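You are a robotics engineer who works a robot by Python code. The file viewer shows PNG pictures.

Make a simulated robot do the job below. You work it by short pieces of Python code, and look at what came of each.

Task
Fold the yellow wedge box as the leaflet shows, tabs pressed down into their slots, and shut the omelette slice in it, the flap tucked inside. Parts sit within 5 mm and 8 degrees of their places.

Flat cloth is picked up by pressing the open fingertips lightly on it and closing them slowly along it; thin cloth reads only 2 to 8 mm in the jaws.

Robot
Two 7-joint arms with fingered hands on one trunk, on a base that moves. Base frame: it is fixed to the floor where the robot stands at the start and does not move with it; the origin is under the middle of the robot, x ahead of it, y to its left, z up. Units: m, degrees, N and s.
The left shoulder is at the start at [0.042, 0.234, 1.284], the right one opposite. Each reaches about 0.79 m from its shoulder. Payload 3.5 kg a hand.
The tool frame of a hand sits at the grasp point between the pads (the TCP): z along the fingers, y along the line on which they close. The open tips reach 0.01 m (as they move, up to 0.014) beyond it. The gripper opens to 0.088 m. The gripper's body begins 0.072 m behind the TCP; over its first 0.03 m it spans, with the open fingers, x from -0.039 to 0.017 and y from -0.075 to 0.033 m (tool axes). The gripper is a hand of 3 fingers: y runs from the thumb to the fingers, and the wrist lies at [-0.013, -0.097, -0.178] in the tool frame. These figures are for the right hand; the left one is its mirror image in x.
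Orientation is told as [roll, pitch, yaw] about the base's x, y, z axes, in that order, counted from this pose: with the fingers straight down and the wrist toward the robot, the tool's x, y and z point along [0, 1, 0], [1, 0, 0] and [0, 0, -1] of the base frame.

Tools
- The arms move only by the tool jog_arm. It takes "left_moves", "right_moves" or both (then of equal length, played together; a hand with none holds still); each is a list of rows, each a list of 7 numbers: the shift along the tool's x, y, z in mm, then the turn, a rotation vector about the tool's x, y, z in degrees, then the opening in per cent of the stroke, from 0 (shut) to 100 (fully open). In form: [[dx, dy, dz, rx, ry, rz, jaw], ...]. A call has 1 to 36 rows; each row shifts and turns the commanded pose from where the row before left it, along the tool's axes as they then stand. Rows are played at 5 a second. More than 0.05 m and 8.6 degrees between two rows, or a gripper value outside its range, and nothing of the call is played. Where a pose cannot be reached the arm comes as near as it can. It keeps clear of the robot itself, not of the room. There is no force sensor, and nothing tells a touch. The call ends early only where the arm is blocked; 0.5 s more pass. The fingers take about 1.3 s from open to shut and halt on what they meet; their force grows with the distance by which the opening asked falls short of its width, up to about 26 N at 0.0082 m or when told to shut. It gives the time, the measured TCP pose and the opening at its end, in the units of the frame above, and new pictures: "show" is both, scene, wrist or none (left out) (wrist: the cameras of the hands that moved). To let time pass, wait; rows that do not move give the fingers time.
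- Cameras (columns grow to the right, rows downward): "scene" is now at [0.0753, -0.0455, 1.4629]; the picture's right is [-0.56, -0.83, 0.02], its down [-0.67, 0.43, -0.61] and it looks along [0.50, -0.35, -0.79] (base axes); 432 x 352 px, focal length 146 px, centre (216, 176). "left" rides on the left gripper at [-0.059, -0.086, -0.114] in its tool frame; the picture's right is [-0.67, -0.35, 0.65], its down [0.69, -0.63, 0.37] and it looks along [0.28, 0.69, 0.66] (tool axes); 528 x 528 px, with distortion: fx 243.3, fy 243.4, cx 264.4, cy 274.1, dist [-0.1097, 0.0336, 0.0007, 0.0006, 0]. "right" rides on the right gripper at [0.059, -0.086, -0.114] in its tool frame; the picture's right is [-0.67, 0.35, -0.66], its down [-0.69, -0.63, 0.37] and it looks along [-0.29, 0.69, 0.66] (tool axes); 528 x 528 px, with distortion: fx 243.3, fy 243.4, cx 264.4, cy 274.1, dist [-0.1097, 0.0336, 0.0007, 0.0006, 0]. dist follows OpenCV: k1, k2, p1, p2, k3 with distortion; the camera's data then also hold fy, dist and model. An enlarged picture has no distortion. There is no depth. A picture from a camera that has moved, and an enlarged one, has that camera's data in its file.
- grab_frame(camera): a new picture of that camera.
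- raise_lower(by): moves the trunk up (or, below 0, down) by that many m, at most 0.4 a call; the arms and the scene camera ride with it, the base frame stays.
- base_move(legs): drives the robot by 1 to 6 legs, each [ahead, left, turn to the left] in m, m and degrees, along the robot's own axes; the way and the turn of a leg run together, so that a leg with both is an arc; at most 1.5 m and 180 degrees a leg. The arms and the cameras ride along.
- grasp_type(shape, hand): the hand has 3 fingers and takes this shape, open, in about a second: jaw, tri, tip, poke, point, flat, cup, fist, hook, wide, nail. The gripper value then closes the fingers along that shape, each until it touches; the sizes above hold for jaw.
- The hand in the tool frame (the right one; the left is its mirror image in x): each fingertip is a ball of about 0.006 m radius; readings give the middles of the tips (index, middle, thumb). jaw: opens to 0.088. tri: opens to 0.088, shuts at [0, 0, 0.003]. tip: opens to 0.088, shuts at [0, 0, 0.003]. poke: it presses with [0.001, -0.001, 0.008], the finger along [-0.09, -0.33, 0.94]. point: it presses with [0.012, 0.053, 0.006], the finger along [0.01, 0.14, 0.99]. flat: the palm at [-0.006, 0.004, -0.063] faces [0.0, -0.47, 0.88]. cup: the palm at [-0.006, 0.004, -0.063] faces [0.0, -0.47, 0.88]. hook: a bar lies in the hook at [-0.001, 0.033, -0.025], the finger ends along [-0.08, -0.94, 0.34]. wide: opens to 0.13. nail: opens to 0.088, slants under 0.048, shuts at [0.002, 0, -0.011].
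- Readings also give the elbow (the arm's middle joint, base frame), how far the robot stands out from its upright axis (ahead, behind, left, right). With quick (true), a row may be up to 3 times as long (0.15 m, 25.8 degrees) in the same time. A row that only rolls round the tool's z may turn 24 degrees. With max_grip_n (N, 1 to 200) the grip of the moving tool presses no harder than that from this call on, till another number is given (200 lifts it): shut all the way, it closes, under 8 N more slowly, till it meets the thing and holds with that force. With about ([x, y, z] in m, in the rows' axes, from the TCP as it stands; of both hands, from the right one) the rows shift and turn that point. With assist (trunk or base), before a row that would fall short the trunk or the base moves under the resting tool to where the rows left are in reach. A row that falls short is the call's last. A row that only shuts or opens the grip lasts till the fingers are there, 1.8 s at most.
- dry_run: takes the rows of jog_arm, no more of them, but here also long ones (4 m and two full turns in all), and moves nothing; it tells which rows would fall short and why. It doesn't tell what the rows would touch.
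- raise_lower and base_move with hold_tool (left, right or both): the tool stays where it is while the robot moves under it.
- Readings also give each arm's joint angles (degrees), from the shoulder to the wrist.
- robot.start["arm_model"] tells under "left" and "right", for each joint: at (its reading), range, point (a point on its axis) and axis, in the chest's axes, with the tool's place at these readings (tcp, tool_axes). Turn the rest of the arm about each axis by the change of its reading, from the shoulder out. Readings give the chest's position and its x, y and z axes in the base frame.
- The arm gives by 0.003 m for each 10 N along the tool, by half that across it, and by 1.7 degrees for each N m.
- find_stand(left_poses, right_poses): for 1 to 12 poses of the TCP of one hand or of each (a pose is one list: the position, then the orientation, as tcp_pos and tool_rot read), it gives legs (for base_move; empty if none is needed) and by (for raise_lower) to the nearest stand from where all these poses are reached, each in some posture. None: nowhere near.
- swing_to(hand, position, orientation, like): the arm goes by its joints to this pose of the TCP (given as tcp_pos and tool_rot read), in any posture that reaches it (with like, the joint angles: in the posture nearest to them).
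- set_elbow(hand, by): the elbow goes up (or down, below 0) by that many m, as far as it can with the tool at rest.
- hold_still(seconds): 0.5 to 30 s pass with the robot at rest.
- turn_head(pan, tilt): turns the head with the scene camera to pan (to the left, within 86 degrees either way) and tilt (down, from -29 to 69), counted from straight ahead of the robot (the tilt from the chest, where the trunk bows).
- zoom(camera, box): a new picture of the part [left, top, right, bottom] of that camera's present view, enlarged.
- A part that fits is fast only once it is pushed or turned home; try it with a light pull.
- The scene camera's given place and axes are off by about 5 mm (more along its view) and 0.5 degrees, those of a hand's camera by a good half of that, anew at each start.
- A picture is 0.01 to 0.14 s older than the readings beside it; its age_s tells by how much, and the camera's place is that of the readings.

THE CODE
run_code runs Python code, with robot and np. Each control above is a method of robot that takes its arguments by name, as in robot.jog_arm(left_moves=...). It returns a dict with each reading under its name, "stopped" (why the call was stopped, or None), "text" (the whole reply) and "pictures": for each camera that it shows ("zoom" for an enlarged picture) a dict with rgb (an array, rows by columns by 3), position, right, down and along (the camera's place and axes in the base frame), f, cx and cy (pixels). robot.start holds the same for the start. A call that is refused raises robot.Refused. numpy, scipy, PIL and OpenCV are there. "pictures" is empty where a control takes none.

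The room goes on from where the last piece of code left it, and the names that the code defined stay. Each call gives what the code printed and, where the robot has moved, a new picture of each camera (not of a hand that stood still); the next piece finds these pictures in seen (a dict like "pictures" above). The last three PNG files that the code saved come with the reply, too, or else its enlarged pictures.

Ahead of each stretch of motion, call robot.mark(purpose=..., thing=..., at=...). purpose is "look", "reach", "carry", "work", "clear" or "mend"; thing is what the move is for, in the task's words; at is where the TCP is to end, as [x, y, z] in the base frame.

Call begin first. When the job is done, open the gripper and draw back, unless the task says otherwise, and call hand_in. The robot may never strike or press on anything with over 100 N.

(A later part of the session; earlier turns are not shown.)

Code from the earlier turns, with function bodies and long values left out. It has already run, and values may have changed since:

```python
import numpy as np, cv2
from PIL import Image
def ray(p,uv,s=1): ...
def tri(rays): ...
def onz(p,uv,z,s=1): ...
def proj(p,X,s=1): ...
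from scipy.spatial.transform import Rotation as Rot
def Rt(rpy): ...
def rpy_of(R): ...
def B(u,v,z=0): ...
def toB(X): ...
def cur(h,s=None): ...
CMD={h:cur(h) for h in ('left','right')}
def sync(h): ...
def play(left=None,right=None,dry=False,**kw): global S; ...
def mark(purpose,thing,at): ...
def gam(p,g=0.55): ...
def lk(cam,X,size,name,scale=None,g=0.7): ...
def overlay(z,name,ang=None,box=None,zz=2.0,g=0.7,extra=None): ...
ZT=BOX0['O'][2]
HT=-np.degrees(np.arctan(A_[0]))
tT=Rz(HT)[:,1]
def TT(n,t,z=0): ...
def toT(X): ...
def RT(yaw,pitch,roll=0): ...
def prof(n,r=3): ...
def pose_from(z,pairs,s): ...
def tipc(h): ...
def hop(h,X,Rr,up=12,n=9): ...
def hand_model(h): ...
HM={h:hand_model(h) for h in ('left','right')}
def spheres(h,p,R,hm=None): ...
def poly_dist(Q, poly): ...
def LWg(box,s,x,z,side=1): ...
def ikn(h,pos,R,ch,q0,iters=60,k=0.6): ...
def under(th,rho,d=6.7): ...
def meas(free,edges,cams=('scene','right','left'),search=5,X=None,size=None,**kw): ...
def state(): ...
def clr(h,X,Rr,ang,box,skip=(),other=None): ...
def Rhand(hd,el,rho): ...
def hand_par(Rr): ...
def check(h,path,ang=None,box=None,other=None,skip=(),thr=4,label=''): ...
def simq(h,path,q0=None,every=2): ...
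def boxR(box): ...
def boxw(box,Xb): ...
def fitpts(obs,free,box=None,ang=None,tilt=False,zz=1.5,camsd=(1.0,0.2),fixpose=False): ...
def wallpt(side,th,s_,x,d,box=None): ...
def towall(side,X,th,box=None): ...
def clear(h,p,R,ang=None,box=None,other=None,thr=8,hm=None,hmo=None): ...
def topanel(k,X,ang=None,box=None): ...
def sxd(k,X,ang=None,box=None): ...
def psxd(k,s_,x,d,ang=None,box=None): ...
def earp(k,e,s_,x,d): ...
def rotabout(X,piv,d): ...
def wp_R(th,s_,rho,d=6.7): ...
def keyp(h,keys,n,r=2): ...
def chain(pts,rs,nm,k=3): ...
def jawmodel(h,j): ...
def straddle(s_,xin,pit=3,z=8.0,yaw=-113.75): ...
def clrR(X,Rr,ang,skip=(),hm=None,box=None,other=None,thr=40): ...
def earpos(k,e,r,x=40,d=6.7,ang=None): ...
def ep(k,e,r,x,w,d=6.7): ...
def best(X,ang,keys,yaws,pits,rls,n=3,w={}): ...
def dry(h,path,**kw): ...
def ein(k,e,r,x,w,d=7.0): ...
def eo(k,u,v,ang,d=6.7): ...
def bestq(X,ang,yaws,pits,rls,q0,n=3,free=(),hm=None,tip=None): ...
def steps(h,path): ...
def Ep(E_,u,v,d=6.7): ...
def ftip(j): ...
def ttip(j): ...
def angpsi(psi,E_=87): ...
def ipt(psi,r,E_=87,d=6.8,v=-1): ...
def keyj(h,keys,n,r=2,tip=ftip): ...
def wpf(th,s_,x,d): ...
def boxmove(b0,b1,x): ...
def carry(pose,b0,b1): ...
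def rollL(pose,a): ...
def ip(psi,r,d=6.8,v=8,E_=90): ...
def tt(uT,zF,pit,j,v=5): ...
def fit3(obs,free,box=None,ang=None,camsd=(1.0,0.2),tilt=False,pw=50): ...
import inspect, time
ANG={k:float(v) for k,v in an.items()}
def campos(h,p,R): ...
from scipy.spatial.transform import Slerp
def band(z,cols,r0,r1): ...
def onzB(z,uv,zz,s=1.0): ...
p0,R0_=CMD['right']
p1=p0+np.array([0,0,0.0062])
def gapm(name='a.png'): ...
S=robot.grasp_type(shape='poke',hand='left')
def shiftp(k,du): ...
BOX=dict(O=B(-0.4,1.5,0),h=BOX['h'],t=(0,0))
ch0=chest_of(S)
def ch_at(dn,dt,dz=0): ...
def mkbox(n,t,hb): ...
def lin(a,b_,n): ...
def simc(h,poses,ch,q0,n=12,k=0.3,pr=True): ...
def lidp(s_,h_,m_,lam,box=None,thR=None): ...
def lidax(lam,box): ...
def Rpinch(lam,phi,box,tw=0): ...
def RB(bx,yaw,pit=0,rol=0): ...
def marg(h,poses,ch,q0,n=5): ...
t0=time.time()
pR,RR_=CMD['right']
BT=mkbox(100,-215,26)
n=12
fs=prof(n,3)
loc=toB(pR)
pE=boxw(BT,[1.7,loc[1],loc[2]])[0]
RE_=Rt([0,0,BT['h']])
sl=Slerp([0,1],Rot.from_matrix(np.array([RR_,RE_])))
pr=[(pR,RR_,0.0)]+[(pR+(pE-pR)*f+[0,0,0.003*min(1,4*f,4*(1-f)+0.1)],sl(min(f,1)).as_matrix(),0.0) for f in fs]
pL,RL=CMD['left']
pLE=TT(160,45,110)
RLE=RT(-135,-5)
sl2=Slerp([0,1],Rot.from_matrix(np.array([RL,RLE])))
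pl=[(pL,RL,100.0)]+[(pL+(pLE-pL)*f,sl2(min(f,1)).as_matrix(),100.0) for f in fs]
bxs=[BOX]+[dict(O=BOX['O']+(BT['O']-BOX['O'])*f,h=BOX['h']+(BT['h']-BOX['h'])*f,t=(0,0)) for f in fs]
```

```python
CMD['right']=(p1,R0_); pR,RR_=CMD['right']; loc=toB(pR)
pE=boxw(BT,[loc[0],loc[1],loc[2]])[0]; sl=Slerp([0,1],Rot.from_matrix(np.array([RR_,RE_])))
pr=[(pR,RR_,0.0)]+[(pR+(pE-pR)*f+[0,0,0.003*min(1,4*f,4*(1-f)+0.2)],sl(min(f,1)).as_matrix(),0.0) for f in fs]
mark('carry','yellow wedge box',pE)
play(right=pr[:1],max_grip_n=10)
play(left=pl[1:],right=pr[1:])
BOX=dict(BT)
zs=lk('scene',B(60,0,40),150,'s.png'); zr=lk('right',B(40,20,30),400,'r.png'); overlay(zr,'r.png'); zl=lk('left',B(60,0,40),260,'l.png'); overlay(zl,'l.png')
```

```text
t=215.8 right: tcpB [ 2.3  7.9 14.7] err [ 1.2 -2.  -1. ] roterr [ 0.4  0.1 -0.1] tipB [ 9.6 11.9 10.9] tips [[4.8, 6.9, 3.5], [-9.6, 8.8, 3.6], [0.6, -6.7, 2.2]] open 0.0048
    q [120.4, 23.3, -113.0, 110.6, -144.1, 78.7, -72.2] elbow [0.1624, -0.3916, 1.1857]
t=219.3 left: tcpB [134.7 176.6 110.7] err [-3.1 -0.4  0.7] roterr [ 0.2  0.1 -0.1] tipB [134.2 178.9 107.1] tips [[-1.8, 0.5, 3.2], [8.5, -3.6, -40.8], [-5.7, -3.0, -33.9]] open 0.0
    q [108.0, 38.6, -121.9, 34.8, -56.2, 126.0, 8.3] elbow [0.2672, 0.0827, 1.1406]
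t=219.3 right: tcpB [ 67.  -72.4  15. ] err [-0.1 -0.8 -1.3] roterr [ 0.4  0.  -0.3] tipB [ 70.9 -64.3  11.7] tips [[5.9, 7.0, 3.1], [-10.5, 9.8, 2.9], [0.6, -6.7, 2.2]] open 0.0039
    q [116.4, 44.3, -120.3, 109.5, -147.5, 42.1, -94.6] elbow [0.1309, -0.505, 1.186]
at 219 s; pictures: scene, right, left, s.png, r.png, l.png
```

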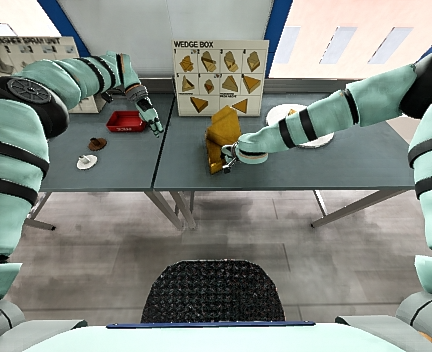

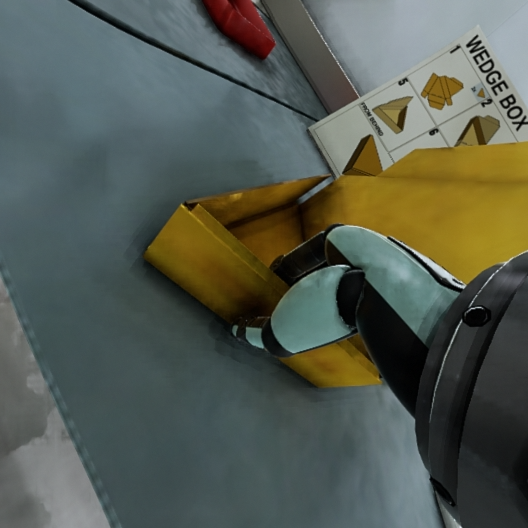

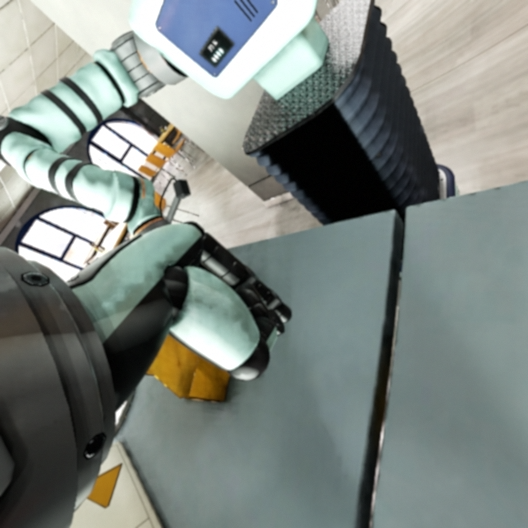

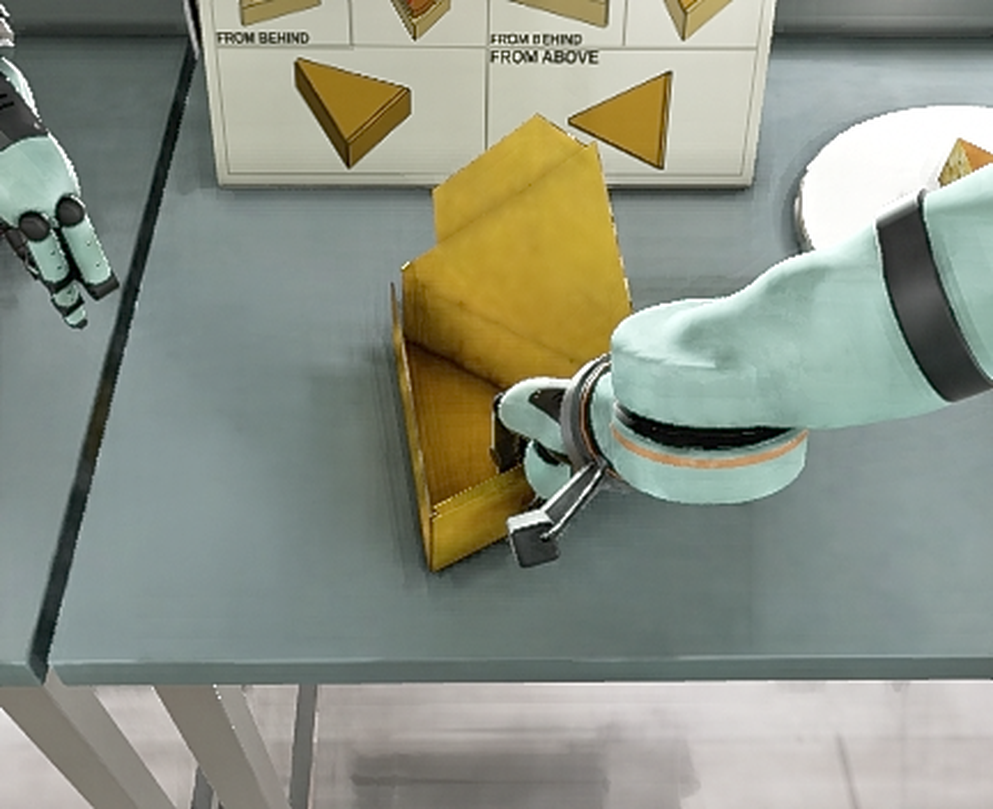

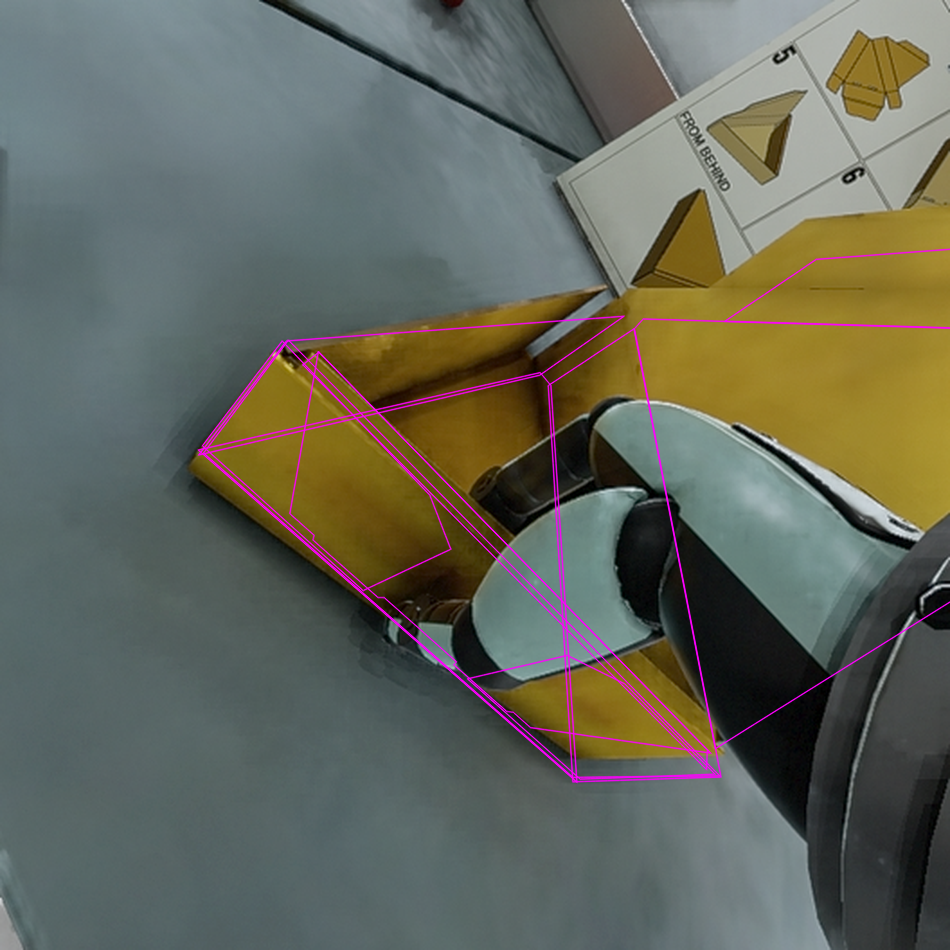

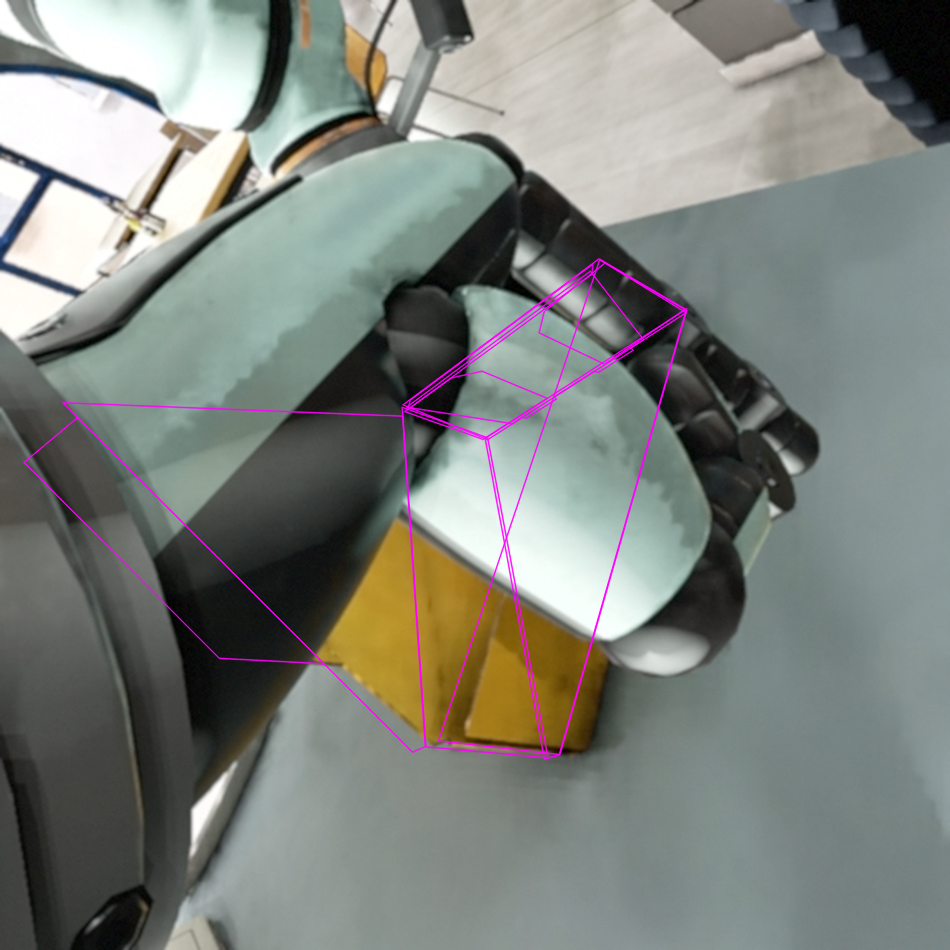

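```python
obs=[(zr,(279,350),'E',(-52.7,79.7)),(zr,(191,463),'E',(0,79.9)),(zr,(573,755),'E',(0,-79.9)),(zr,(606,287),'L',(195,52.4)),
     (zs,(433,570),'E',(0,79.9)),(zs,(596,143),'lid',(138.7,-226.1)),(zs,(539,114),'flap',(170.6,-215.5)),(zs,(433,190),'flap',(201.5,-127.2)),(zs,(391,283),'L',(195,52.4)),(zs,(403,266),'R',(195,-52.4)),
     (zr,(806,220),'flap',(201.5,-127.2)),(zr,(716,287),'flap',(184.6,-97.4)),(zr,(631,288),'lid',(199.3,-56.2))]
b,an,cams=fitpts(obs,['L','R','lid','flap','E'],zz=1.0)
BOX=dict(O=b['O'],h=float(b['h']),t=(0,0)); ANG.update({k:float(an[k]) for k in ('L','R','lid','flap','E')})
pR,RR_=CMD['right']; l0=toB(pR); print(l0)
def keyt(keys,n,r=2):
    """keys: (t,TCP,R,j)"""
    return keyj(None,keys,n,r,tip=lambda j:np.zeros(3))[0]
pE=TT(140,-410,115)
path=[(pR,RR_,22.0)]+keyt([(0,pR,RR_,22),(0.22,B(l0[0]-1,l0[1],48),RR_,22),(0.38,B(-8,-5,80),RT(22,0),26),(0.65,B(-42,-85,102),RT(0,0),55),(1,pE,RT(-35,0),100)],15,r=2)
for w in path: print(toB(w[0]).round(0),w[2],clear('right',w[0],w[1],hm=jawmodel('right',w[2]),thr=10))
print(steps('right',path),dry('right',path))
```

```text
T [ 101.4 -214.7    0. ] hd 31.8 tilt [0 0] {'L': (np.float64(92.3), np.float64(1.7)), 'R': (np.float64(86.4), np.float64(2.4)), 'lid': (np.float64(2.4), np.float64(3.1)), 'flap': (np.float64(1.1), np.float64(3.2)), 'E': (np.float64(90.3), np.float64(2.2))} res [0.3 1.2 3.1 1.6 0.8 0.5 0.6 0.4 0.8 5.5 0.9 1.4 0.5]
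[ 0.805  10.1343 16.2998]
[ 1. 10. 16.] 22.0 {'itip-floor': 5.5, 'index-floor': 9.6, 'mtip-floor': 5.3, 'middle-floor': 9.4, 'itip-E': 9.6, 'mtip-E': 8.4, 'ttip-E': 8.6, 'itip-I': 5.0, 'index-I': 7.3, 'mtip-I': 3.8, 'middle-I': 6.3, 'itip-table': 7.5, 'mtip-table': 7.3, 'ttip-table': 7.7}
[ 1. 10. 19.] 22.0 {'itip-floor': 8.5, 'mtip-floor': 8.3, 'itip-E': 9.6, 'mtip-E': 8.4, 'ttip-E': 8.7, 'itip-I': 4.9, 'index-I': 7.1, 'mtip-I': 3.7, 'middle-I': 6.2}
[ 1. 10. 26.] 22.0 {'itip-E': 9.4, 'mtip-E': 8.2, 'ttip-E': 8.8, 'itip-I': 4.5, 'index-I': 6.8, 'mtip-I': 3.3, 'middle-I': 5.8}
[ 0. 10. 37.] 22.0 {'itip-E': 9.0, 'mtip-E': 7.8, 'ttip-E': 9.3, 'itip-I': 3.7, 'index-I': 6.0, 'mtip-I': 2.6, 'middle-I': 5.0}
[-0. 10. 50.] 22.0 {'itip-E': 8.4, 'mtip-E': 7.1, 'middle-E': 9.7, 'ttip-E': 9.9, 'itip-S': 5.0, 'index-S': 6.0, 'mtip-S': 4.1, 'middle-S': 5.0, 'itip-I': 2.7, 'index-I': 5.0, 'mtip-I': 1.5, 'middle-I': 4.0}
[-3.  4. 67.] 22.0 {'itip-E': 9.3, 'mtip-E': 7.9, 'itip-S': 5.4, 'mtip-S': 4.3, 'middle-S': 9.3, 'itip-I': 5.7, 'mtip-I': 4.8, 'middle-I': 9.7}
[-8. -6. 81.] 26.495726495726498 {}
[-16. -23.  89.] 34.75783475783476 {}
[-27. -48.  95.] 43.019943019943014 {}
[-38. -74. 100.] 51.282051282051285 {}
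[-46. -97. 104.] 60.43956043956044 {}
[ -54. -120.  108.] 70.32967032967034 {}
[ -60. -142.  111.] 80.21978021978022 {}
[ -66. -164.  114.] 90.10989010989012 {}
[ -69. -179.  115.] 96.7032967032967 {}
[ -70. -186.  115.] 100.0 {}
(np.float64(29.0), np.float64(7.7)) every row is in reach
at 219 s; pictures: scene
```

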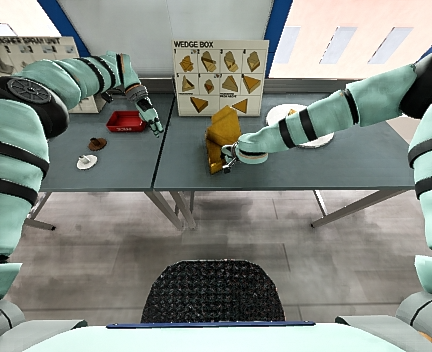

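```python
path=[(pR,RR_,24.0)]+keyt([(0,pR,RR_,24),(0.22,B(l0[0]+3,l0[1],48),RR_,24),(0.38,B(-4,-2,82),RT(22,0),28),(0.65,B(-42,-85,102),RT(0,0),55),(1,pE,RT(-35,0),100)],15,r=2)
print([min(list(clear('right',w[0],w[1],hm=jawmodel('right',w[2]),thr=30).values())+[30]) for w in path],steps('right',path))
mark('clear','yellow wedge box',path[6][0])
mark('reach','omelette slice',TT(327,-573,42))
play(right=path)
zs=lk('scene',B(60,0,40),150,'s.png'); overlay(zs,'s.png'); zr=lk('right',TT(340,-570,30),300,'r.png')
```

```text
[4.7, 5.4, 6.3, 6.8, 6.4, 8.3, 19.6, 26.4, 19.7, 28.5, 30, 30, 30, 30, 30, 30] (np.float64(30.8), np.float64(7.7))
t=224.4 right: tcpB [ -71.1 -187.4  113.5] err [-0.9 -1.1 -1.5] roterr [-0.  -0.3 -0.1] tipB [ -47.9 -231.6  111.4] tips [[4.1, 49.8, 2.0], [-9.5, 49.5, 3.0], [-0.6, -49.5, 1.4]] open 0.0813
    q [129.7, 63.5, -127.6, 109.2, -129.4, 71.8, -88.4] elbow [0.0525, -0.5621, 1.2488]
at 228 s; pictures: scene, right, s.png, r.png
```

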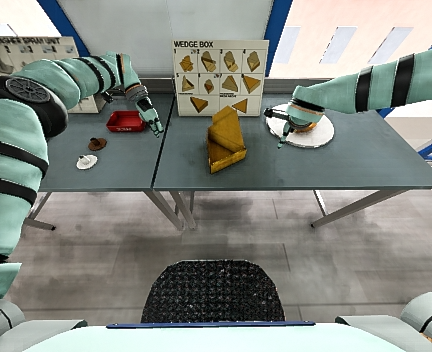

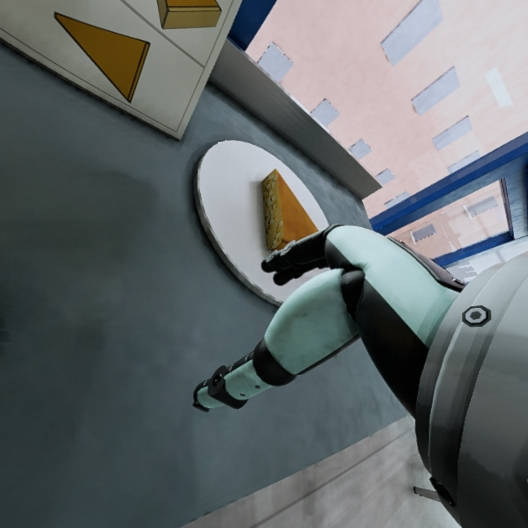

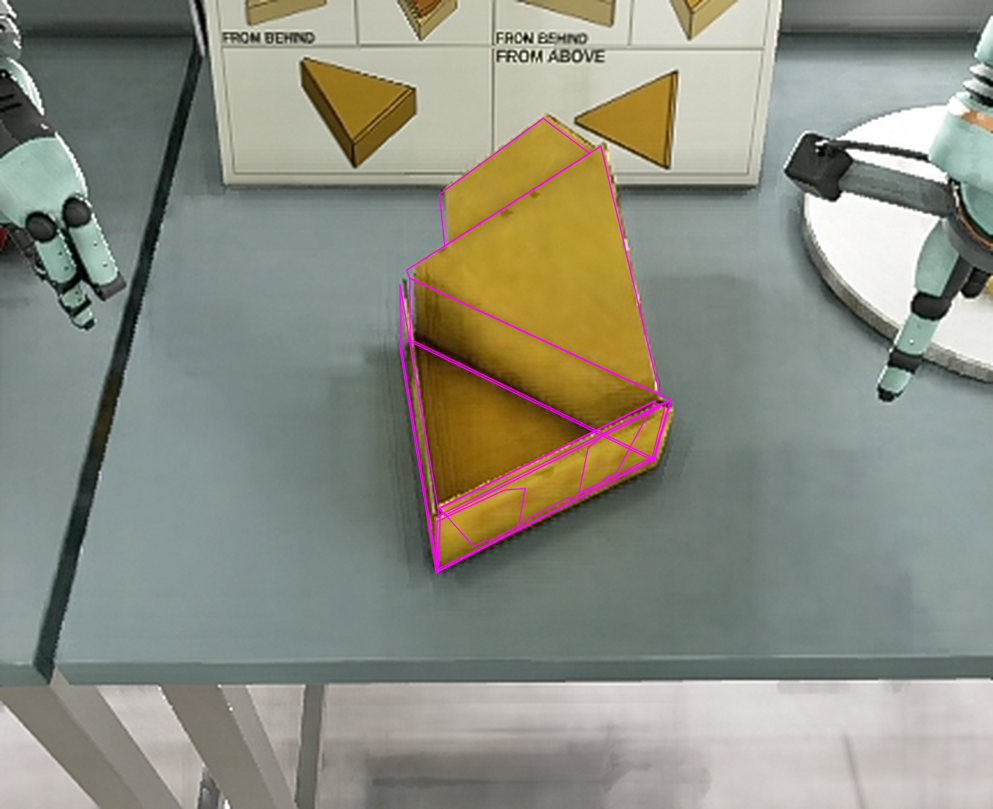

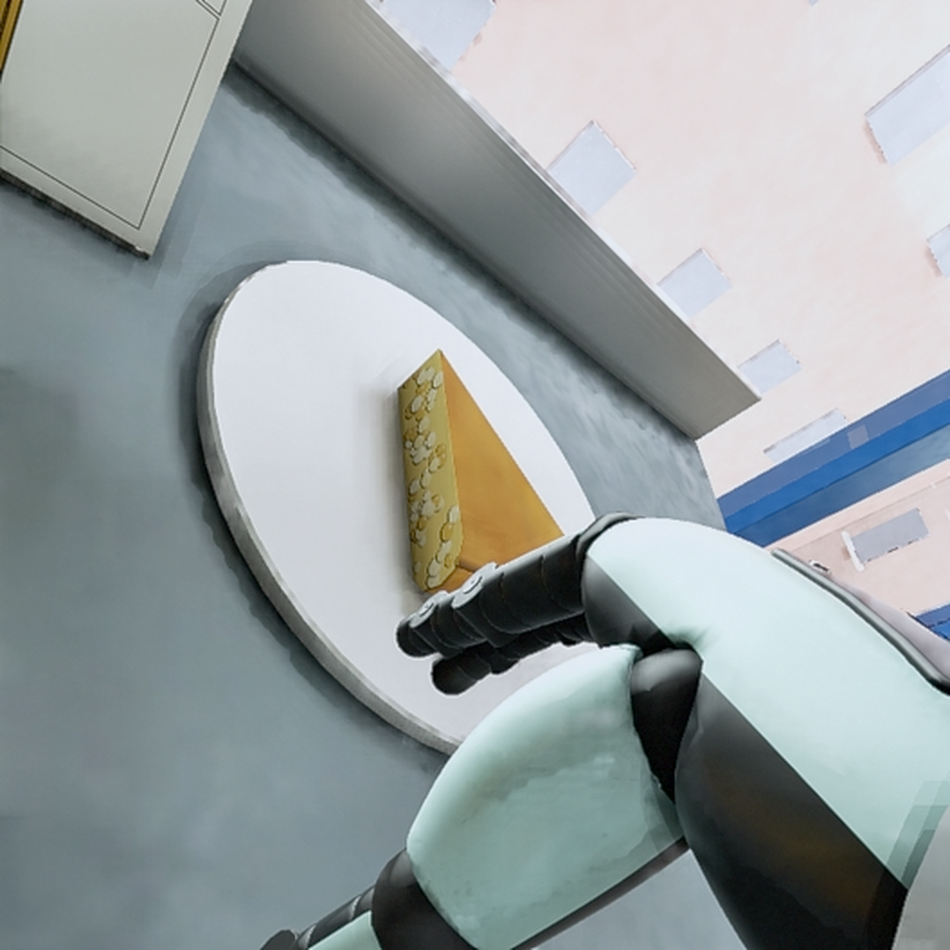

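```python
zv1=lk('right',TT(350,-555,30),110,'a.png',g=0.8)
mark('reach','omelette slice',TT(327,-573,42))
S0=S
S=robot.base_move(legs=[[0.09,-0.055,0]])
print(S['stopped'],S['robot x, y, heading'],toT(np.r_[S['robot x, y, heading'][:2],0]))
for h in ('left','right'):
    p_,R_=cur(h); p0_,R0b=cur(h,S0); dR=R_@R0b.T; print(h,toT(p_).round(1),toT(p0_).round(1),np.degrees(Rot.from_matrix(dR).as_rotvec()).round(2))
zv2=lk('right',TT(340,-565,30),190,'b.png',g=0.8); zs=lk('scene',B(60,0,40),150,'s.png'); overlay(zs,'s.png')
```

```text
None [-0.1005, -0.1936, -12.0] [-344.8863 -209.9651 -800.5936]
left [246.2 -11.6 111.1] [156.9  44.1 110.3] [0. 0. 0.]
right [ 228.8 -467.7  112.8] [ 139.8 -411.4  113.5] [ 0.42 -0.01  0.2 ]
at 236 s; pictures: scene, right, left, a.png, b.png, s.png
```

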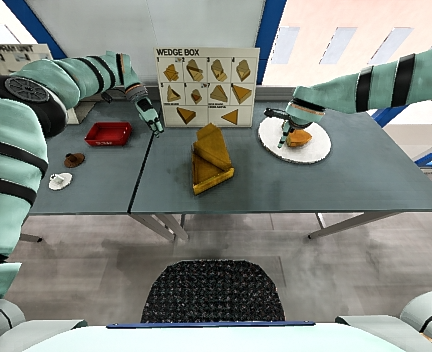

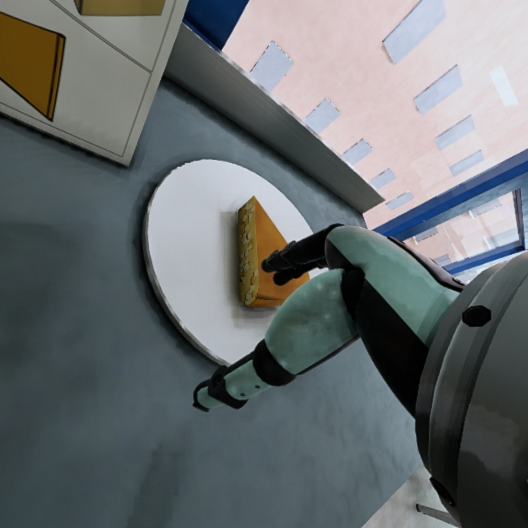

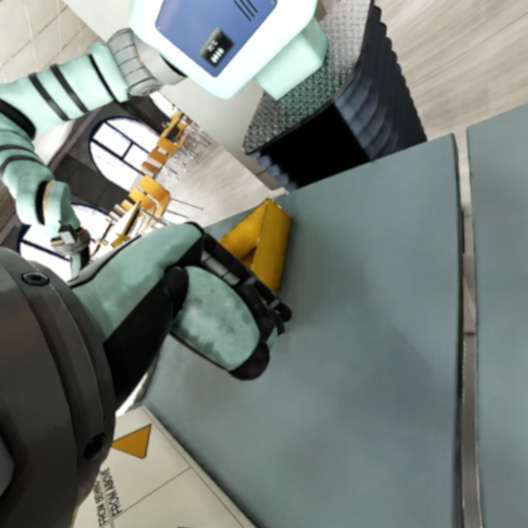

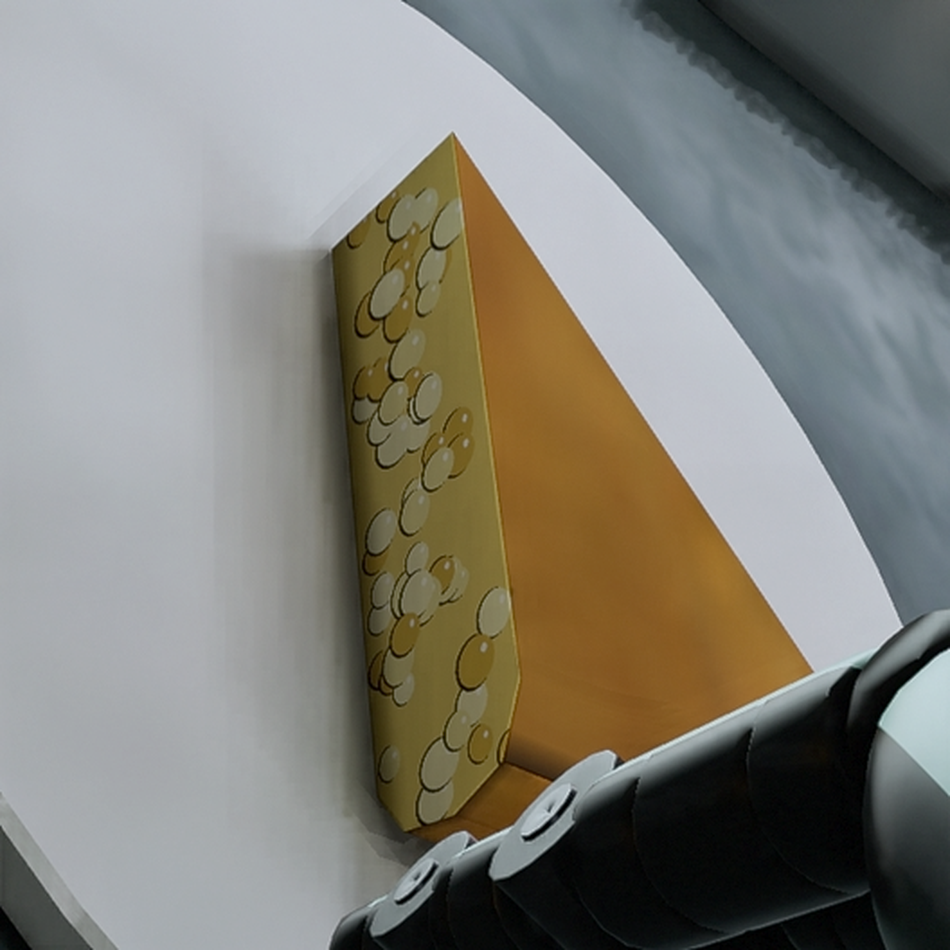

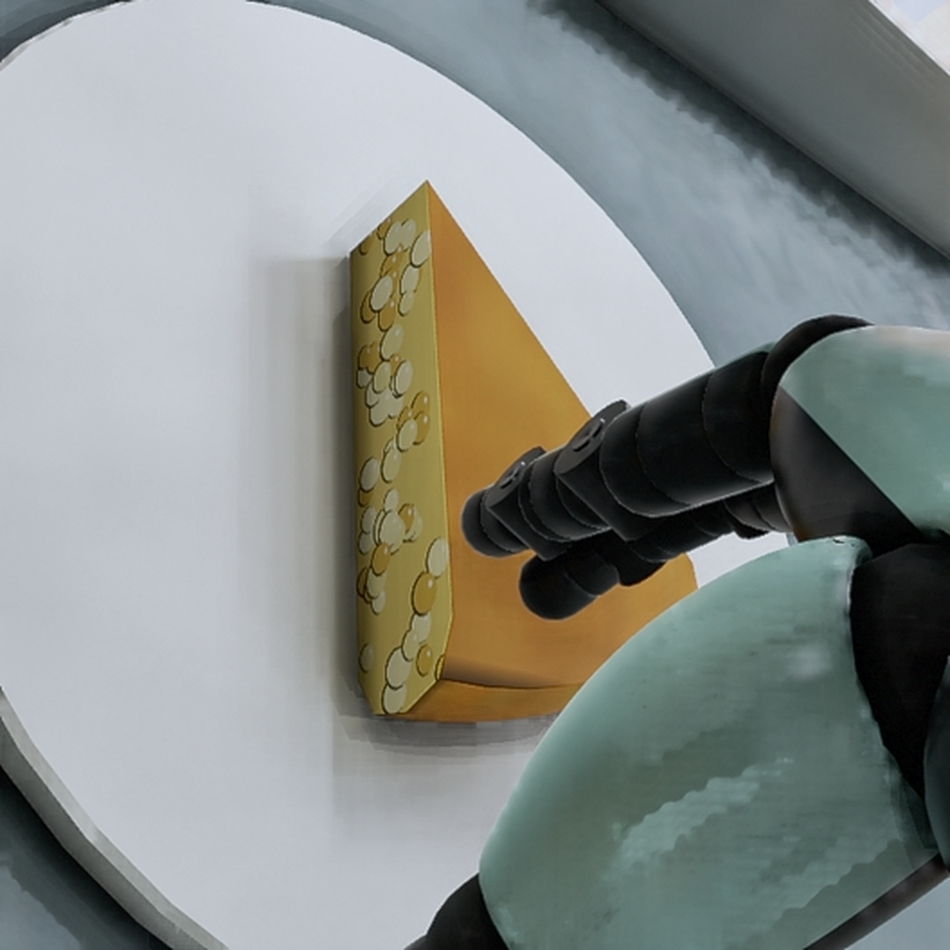

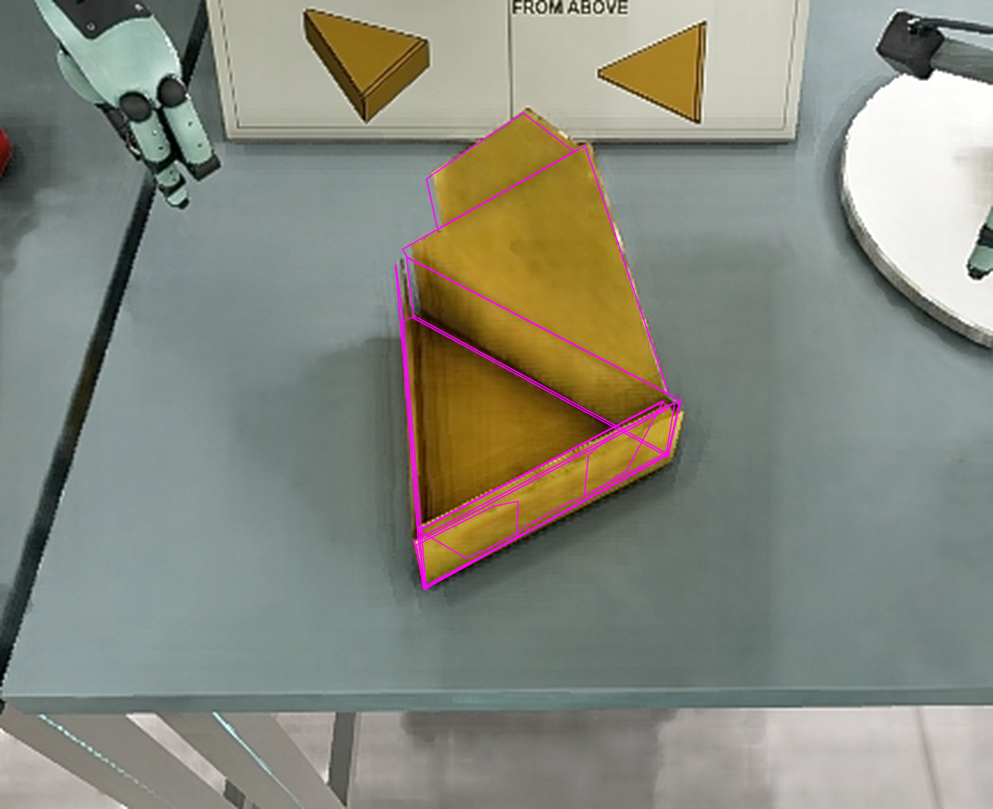

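```python
for h in ('left','right'):
    p_,R_=cur(h); p0_,R0b=cur(h,S0); CMD[h]=(CMD[h][0]+p_-p0_,CMD[h][1])
for nm,a,b_ in [('tip top',(453,132),(427,180)),('tip bot',(332,250),(351,253)),('Ltop',(520,673),(452,618)),('Lmid',(502,764),(441,680)),('Llow',(408,832),(374,713)),('Lbot',(378,798),(360,688))]:
    x,r=tri([ray(zv1,a,1.8),ray(zv2,b_,1.8)]); print(nm,toT(x).round(1),r)
zs2=lk('scene',TT(340,-570,30),72,'s.png',g=0.8)
zl=lk('left',B(5,10,20),88,'l.png',g=0.5); print(toB(zl['position']))
```

```text
tip top [ 414.9 -540.9   50.2] [np.float64(0.5), np.float64(0.5)]
tip bot [ 416.2 -542.    13.4] [np.float64(0.4), np.float64(0.4)]
Ltop [ 286.3 -532.8   52.3] [np.float64(0.2), np.float64(0.2)]
Lmid [ 276.  -537.1   42. ] [np.float64(0.2), np.float64(0.2)]
Llow [ 274.8 -536.1   19. ] [np.float64(0.8), np.float64(0.8)]
Lbot [ 281.9 -533.8   16.1] [np.float64(0.0), np.float64(0.0)]
[309.5201 171.2315 219.1245]
at 241 s; pictures: s.png, l.png
```

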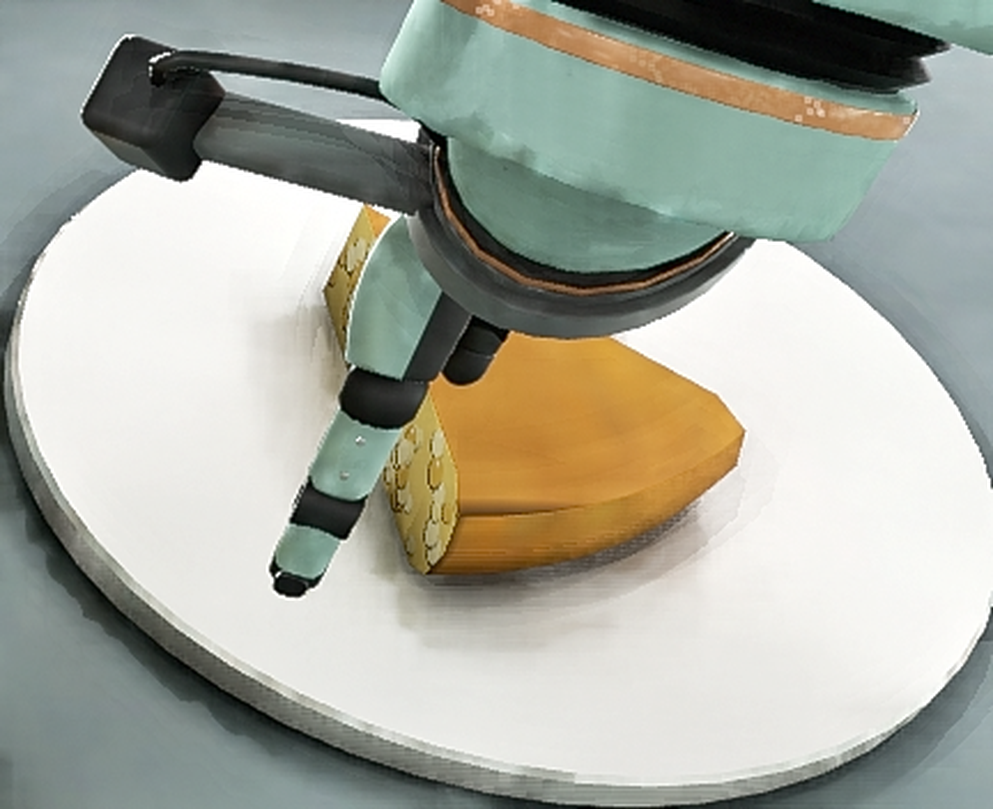

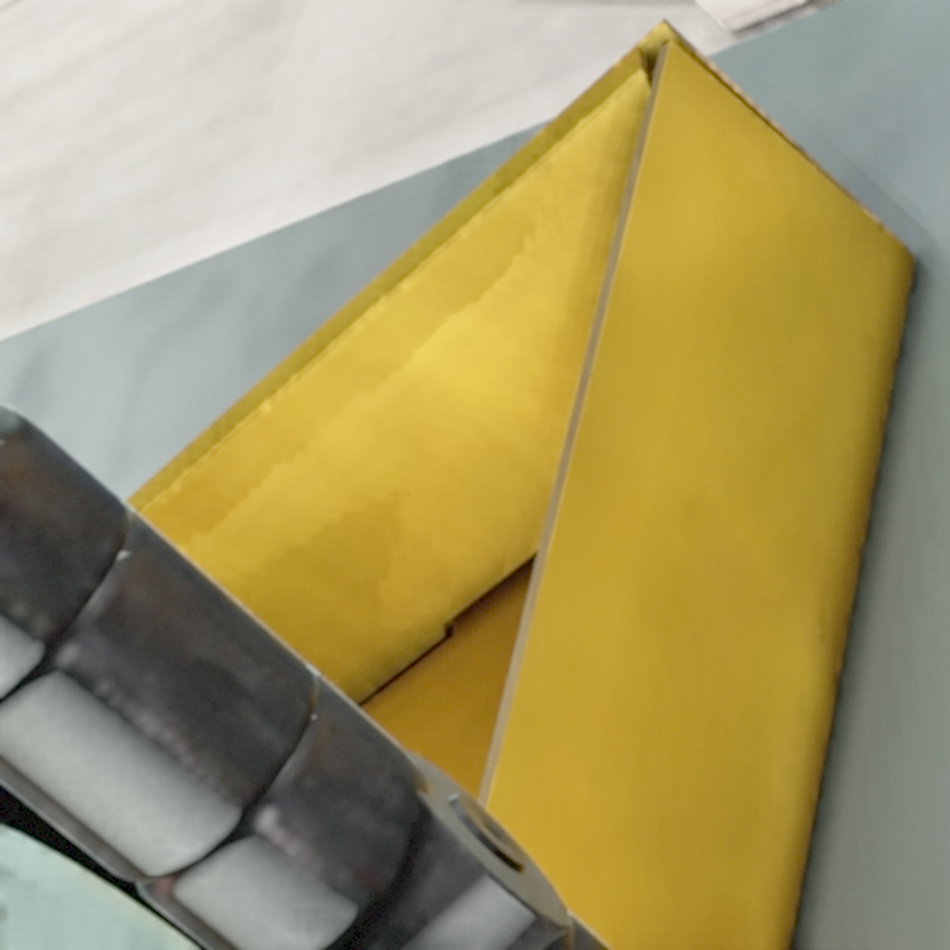

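```python
Image.fromarray(gam(zl,0.5)[300:400,195:305]).resize((990,900),Image.BICUBIC).save('a.png')
from scipy.ndimage import map_coordinates
im=np.asarray(zl['rgb']).astype(float).sum(2)
def profu(z,im,vs,us,zz=1.5):
    out=[]
    for u_ in us:
        uv=proj(z,np.array([B(u_,v_,zz) for v_ in vs])); out.append(map_coordinates(im,[uv[:,1],uv[:,0]],order=1).mean())
    return np.array(out)
print(toB(onz(zl,(450,630),ZT+0.0015,1.8)))
us=np.arange(-4,14,0.5)
v0=toB(onz(zl,(450,630),ZT+0.0015,1.8))[1]
print(us.tolist()); print(profu(zl,im,np.linspace(v0-12,v0-4,9),us).round().tolist()); print(profu(zl,im,np.linspace(v0+4,v0+12,9),us).round().tolist())
for uv in [(400,272),(400,290),(250,402),(250,420)]: print(toB(onz(zl,uv,ZT+0.0538,1.8)).round(1))
```

```text
[  3.6673 -15.2899   1.4999]
[-4.0, -3.5, -3.0, -2.5, -2.0, -1.5, -1.0, -0.5, 0.0, 0.5, 1.0, 1.5, 2.0, 2.5, 3.0, 3.5, 4.0, 4.5, 5.0, 5.5, 6.0, 6.5, 7.0, 7.5, 8.0, 8.5, 9.0, 9.5, 10.0, 10.5, 11.0, 11.5, 12.0, 12.5, 13.0, 13.5]
[183.0, 176.0, 171.0, 163.0, 155.0, 149.0, 141.0, 133.0, 125.0, 120.0, 117.0, 111.0, 103.0, 96.0, 88.0, 66.0, 31.0, 17.0, 35.0, 62.0, 78.0, 87.0, 96.0, 104.0, 112.0, 120.0, 124.0, 128.0, 132.0, 132.0, 133.0, 134.0, 135.0, 138.0, 140.0, 143.0]
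[210.0, 202.0, 194.0, 187.0, 178.0, 169.0, 159.0, 151.0, 145.0, 141.0, 129.0, 92.0, 43.0, 18.0, 16.0, 21.0, 27.0, 33.0, 40.0, 47.0, 55.0, 64.0, 73.0, 83.0, 91.0, 99.0, 106.0, 111.0, 114.0, 117.0, 120.0, 122.0, 122.0, 123.0, 125.0, 126.0]
[ 2.  28.9 53.8]
[ 5.9 28.5 53.8]
[ 0.2 -3.3 53.8]
[ 4.3 -3.5 53.8]
at 241 s; pictures: a.png
```

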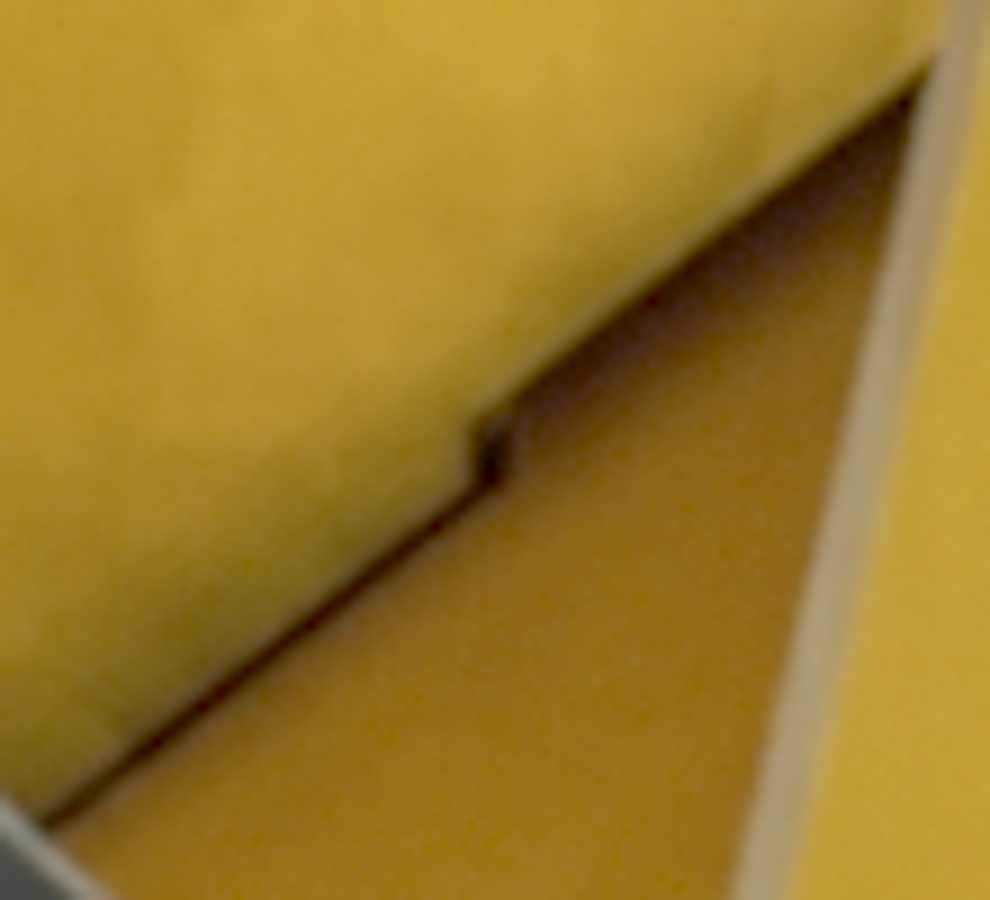

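```python
for nm,uv,zz in [('Lmid',(458,515),43),('Llow',(427,573),19),('tipbot',(323,290),13),('Rmid',(745,432),43),('Rtop',(718,395),51),('Redge',(612,337),51)]:
    print(nm,toT(onz(zs2,uv,ZT+zz/1000,2.3)).round(1))
for nm,z_,uv in [('Redge v1',zv1,(810,668)),('Redge v2',zv2,(590,415)),('Rtop v2',zv2,(690,558)),('Ledge v2',zv2,(447,520)),('tip v2',zv2,(427,180))]:
    print(nm,toT(onz(z_,uv,ZT+0.051,1.8)).round(1))
A,N=HM['right']; print([(n_,a.round(1).tolist()) for a,n_ in zip(A,N) if n_ in('palm','flange','wrist','camera')])
```

```text
Lmid [ 276.3 -534.7   43. ]
Llow [ 275.6 -535.5   19. ]
tipbot [ 417.4 -541.4   13. ]
Rmid [ 312.2 -635.7   43. ]
Rtop [ 319.9 -625.5   51. ]
Redge [ 346.9 -601.2   51. ]
Redge v1 [ 322.2 -623.    51. ]
Redge v2 [ 357.9 -591.2   51. ]
Rtop v2 [ 322.2 -624.6   51. ]
Ledge v2 [ 311.4 -535.1   51. ]
tip v2 [ 414.1 -539.6   51. ]
[(np.str_('palm'), [4.0, 15.0, -72.0, 15.0]), (np.str_('palm'), [-0.7, -5.0, -85.3, 17.3]), (np.str_('palm'), [-5.3, -25.0, -98.7, 19.7]), (np.str_('palm'), [-10.0, -45.0, -112.0, 22.0]), (np.str_('palm'), [-12.0, 17.0, -72.0, 13.0]), (np.str_('palm'), [-12.7, -3.7, -85.3, 16.0]), (np.str_('palm'), [-13.3, -24.3, -98.7, 19.0]), (np.str_('palm'), [-14.0, -45.0, -112.0, 22.0]), (np.str_('flange'), [-40.7, -59.6, -128.3, 15.0]), (np.str_('flange'), [-35.4, -46.4, -138.2, 15.0]), (np.str_('flange'), [-21.4, -38.3, -144.3, 15.0]), (np.str_('flange'), [-4.0, -38.3, -144.3, 15.0]), (np.str_('flange'), [10.0, -46.4, -138.2, 15.0]), (np.str_('flange'), [15.3, -59.6, -128.3, 15.0]), (np.str_('flange'), [10.0, -72.7, -118.4, 15.0]), (np.str_('flange'), [-4.0, -80.9, -112.2, 15.0]), (np.str_('flange'), [-21.4, -80.9, -112.2, 15.0]), (np.str_('flange'), [-35.4, -72.7, -118.4, 15.0]), (np.str_('flange'), [-40.7, -72.8, -145.8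, 15.0]), (np.str_('flange'), [-35.4, -59.7, -155.7, 15.0]), (np.str_('flange'), [-21.4, -51.5, -161.9, 15.0]), (np.str_('flange'), [-4.0, -51.5, -161.9, 15.0]), (np.str_('flange'), [10.0, -59.7, -155.7, 15.0]), (np.str_('flange'), [15.3, -72.8, -145.8, 15.0]), (np.str_('flange'), [10.0, -86.0, -135.9, 15.0]), (np.str_('flange'), [-4.0, -94.1, -129.8, 15.0]), (np.str_('flange'), [-21.4, -94.1, -129.8, 15.0]), (np.str_('flange'), [-35.4, -86.0, -135.9, 15.0]), (np.str_('wrist'), [-12.7, -96.9, -177.8, 56.0]), (np.str_('camera'), [62.0, -92.0, -120.0, 19.0]), (np.str_('camera'), [67.0, -105.0, -133.0, 20.0]), (np.str_('camera'), [35.0, -95.0, -140.0, 12.0])]
at 241 s; pictures: none, as the robot has not moved
```

```python
SL=dict(tip=np.array([415.3,-541.0]),h=20.05)
def slp(d,y=0,z=0,SL=SL):
    c,s_=np.cos(np.radians(SL['h'])),np.sin(np.radians(SL['h'])); return TT(SL['tip'][0]-d*c-y*s_,SL['tip'][1]-d*s_+y*c,z)
Rg=RT(SL['h']-90,0); pR,RR_=CMD['right']; pH=slp(87,-1.6,67)
path=keyt([(0,pR,RR_,100),(0.7,slp(95,18,92),RT(-64,0),100),(1,pH,Rg,100)],10,r=2)
print(steps('right',path),dry('right',path))
mark('reach','omelette slice',slp(87,-1.6,44.5))
play(right=path)
def toS(X): 
    d=toT(X)[:2]-SL['tip']; c,s_=np.cos(np.radians(SL['h'])),np.sin(np.radians(SL['h'])); return np.array([-(d[0]*c+d[1]*s_),-d[0]*s_+d[1]*c,toT(X)[2]])
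def tipsW(h):
    p,R=cur(h); return [p+R@np.array(t) for t in S[h+'_fingertips']]
print([toS(t).round(1) for t in tipsW('right')])
def drawsl(z,name,SL=SL,z0=13,g=0.8,pts=None):
    s=z.get('s',1.8); im=np.array(Image.fromarray(gam(z,g)).resize((int(z['rgb'].shape[1]*s),int(z['rgb'].shape[0]*s)),Image.LANCZOS))
    a=np.radians(np.linspace(-22.5,22.5,9))
    for L in ([slp(0,0,z0+38,SL)]+[slp(128*np.cos(x),128*np.sin(x),z0+38,SL) for x in a]+[slp(0,0,z0+38,SL),slp(0,0,z0,SL),slp(134*np.cos(a[-1]),134*np.sin(a[-1]),z0,SL)],):
        uv=proj(z,np.array(L),s); cv2.polylines(im,[np.round(uv*8).astype(np.int32)],False,(255,0,255),1,cv2.LINE_AA,3)
    Image.fromarray(im).save(name)
zr=lk('right',slp(70,0,40),330,'r.png',g=0.8); drawsl(zr,'r.png')
```

```text
(np.float64(27.9), np.float64(5.2)) every row is in reach
t=245.4 right: tcpB [  10.  -428.1   65.3] err [ 0.8 -1.5 -1.7] roterr [ 0.3 -0.2 -0. ] tipB [   3.7 -477.6   62.8] tips [[4.1, 49.8, 2.0], [-9.5, 49.5, 3.0], [-0.6, -49.5, 1.4]] open 0.0813
    q [111.4, 48.1, -125.6, 60.2, -112.1, 78.8, -95.9] elbow [0.1988, -0.6008, 1.1651]
[array([ 81.9, -52.7,  63.1]), array([ 95.5, -52.3,  62. ]), array([86.5, 46.6, 64.2])]
at 247 s; pictures: scene, right, r.png
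```

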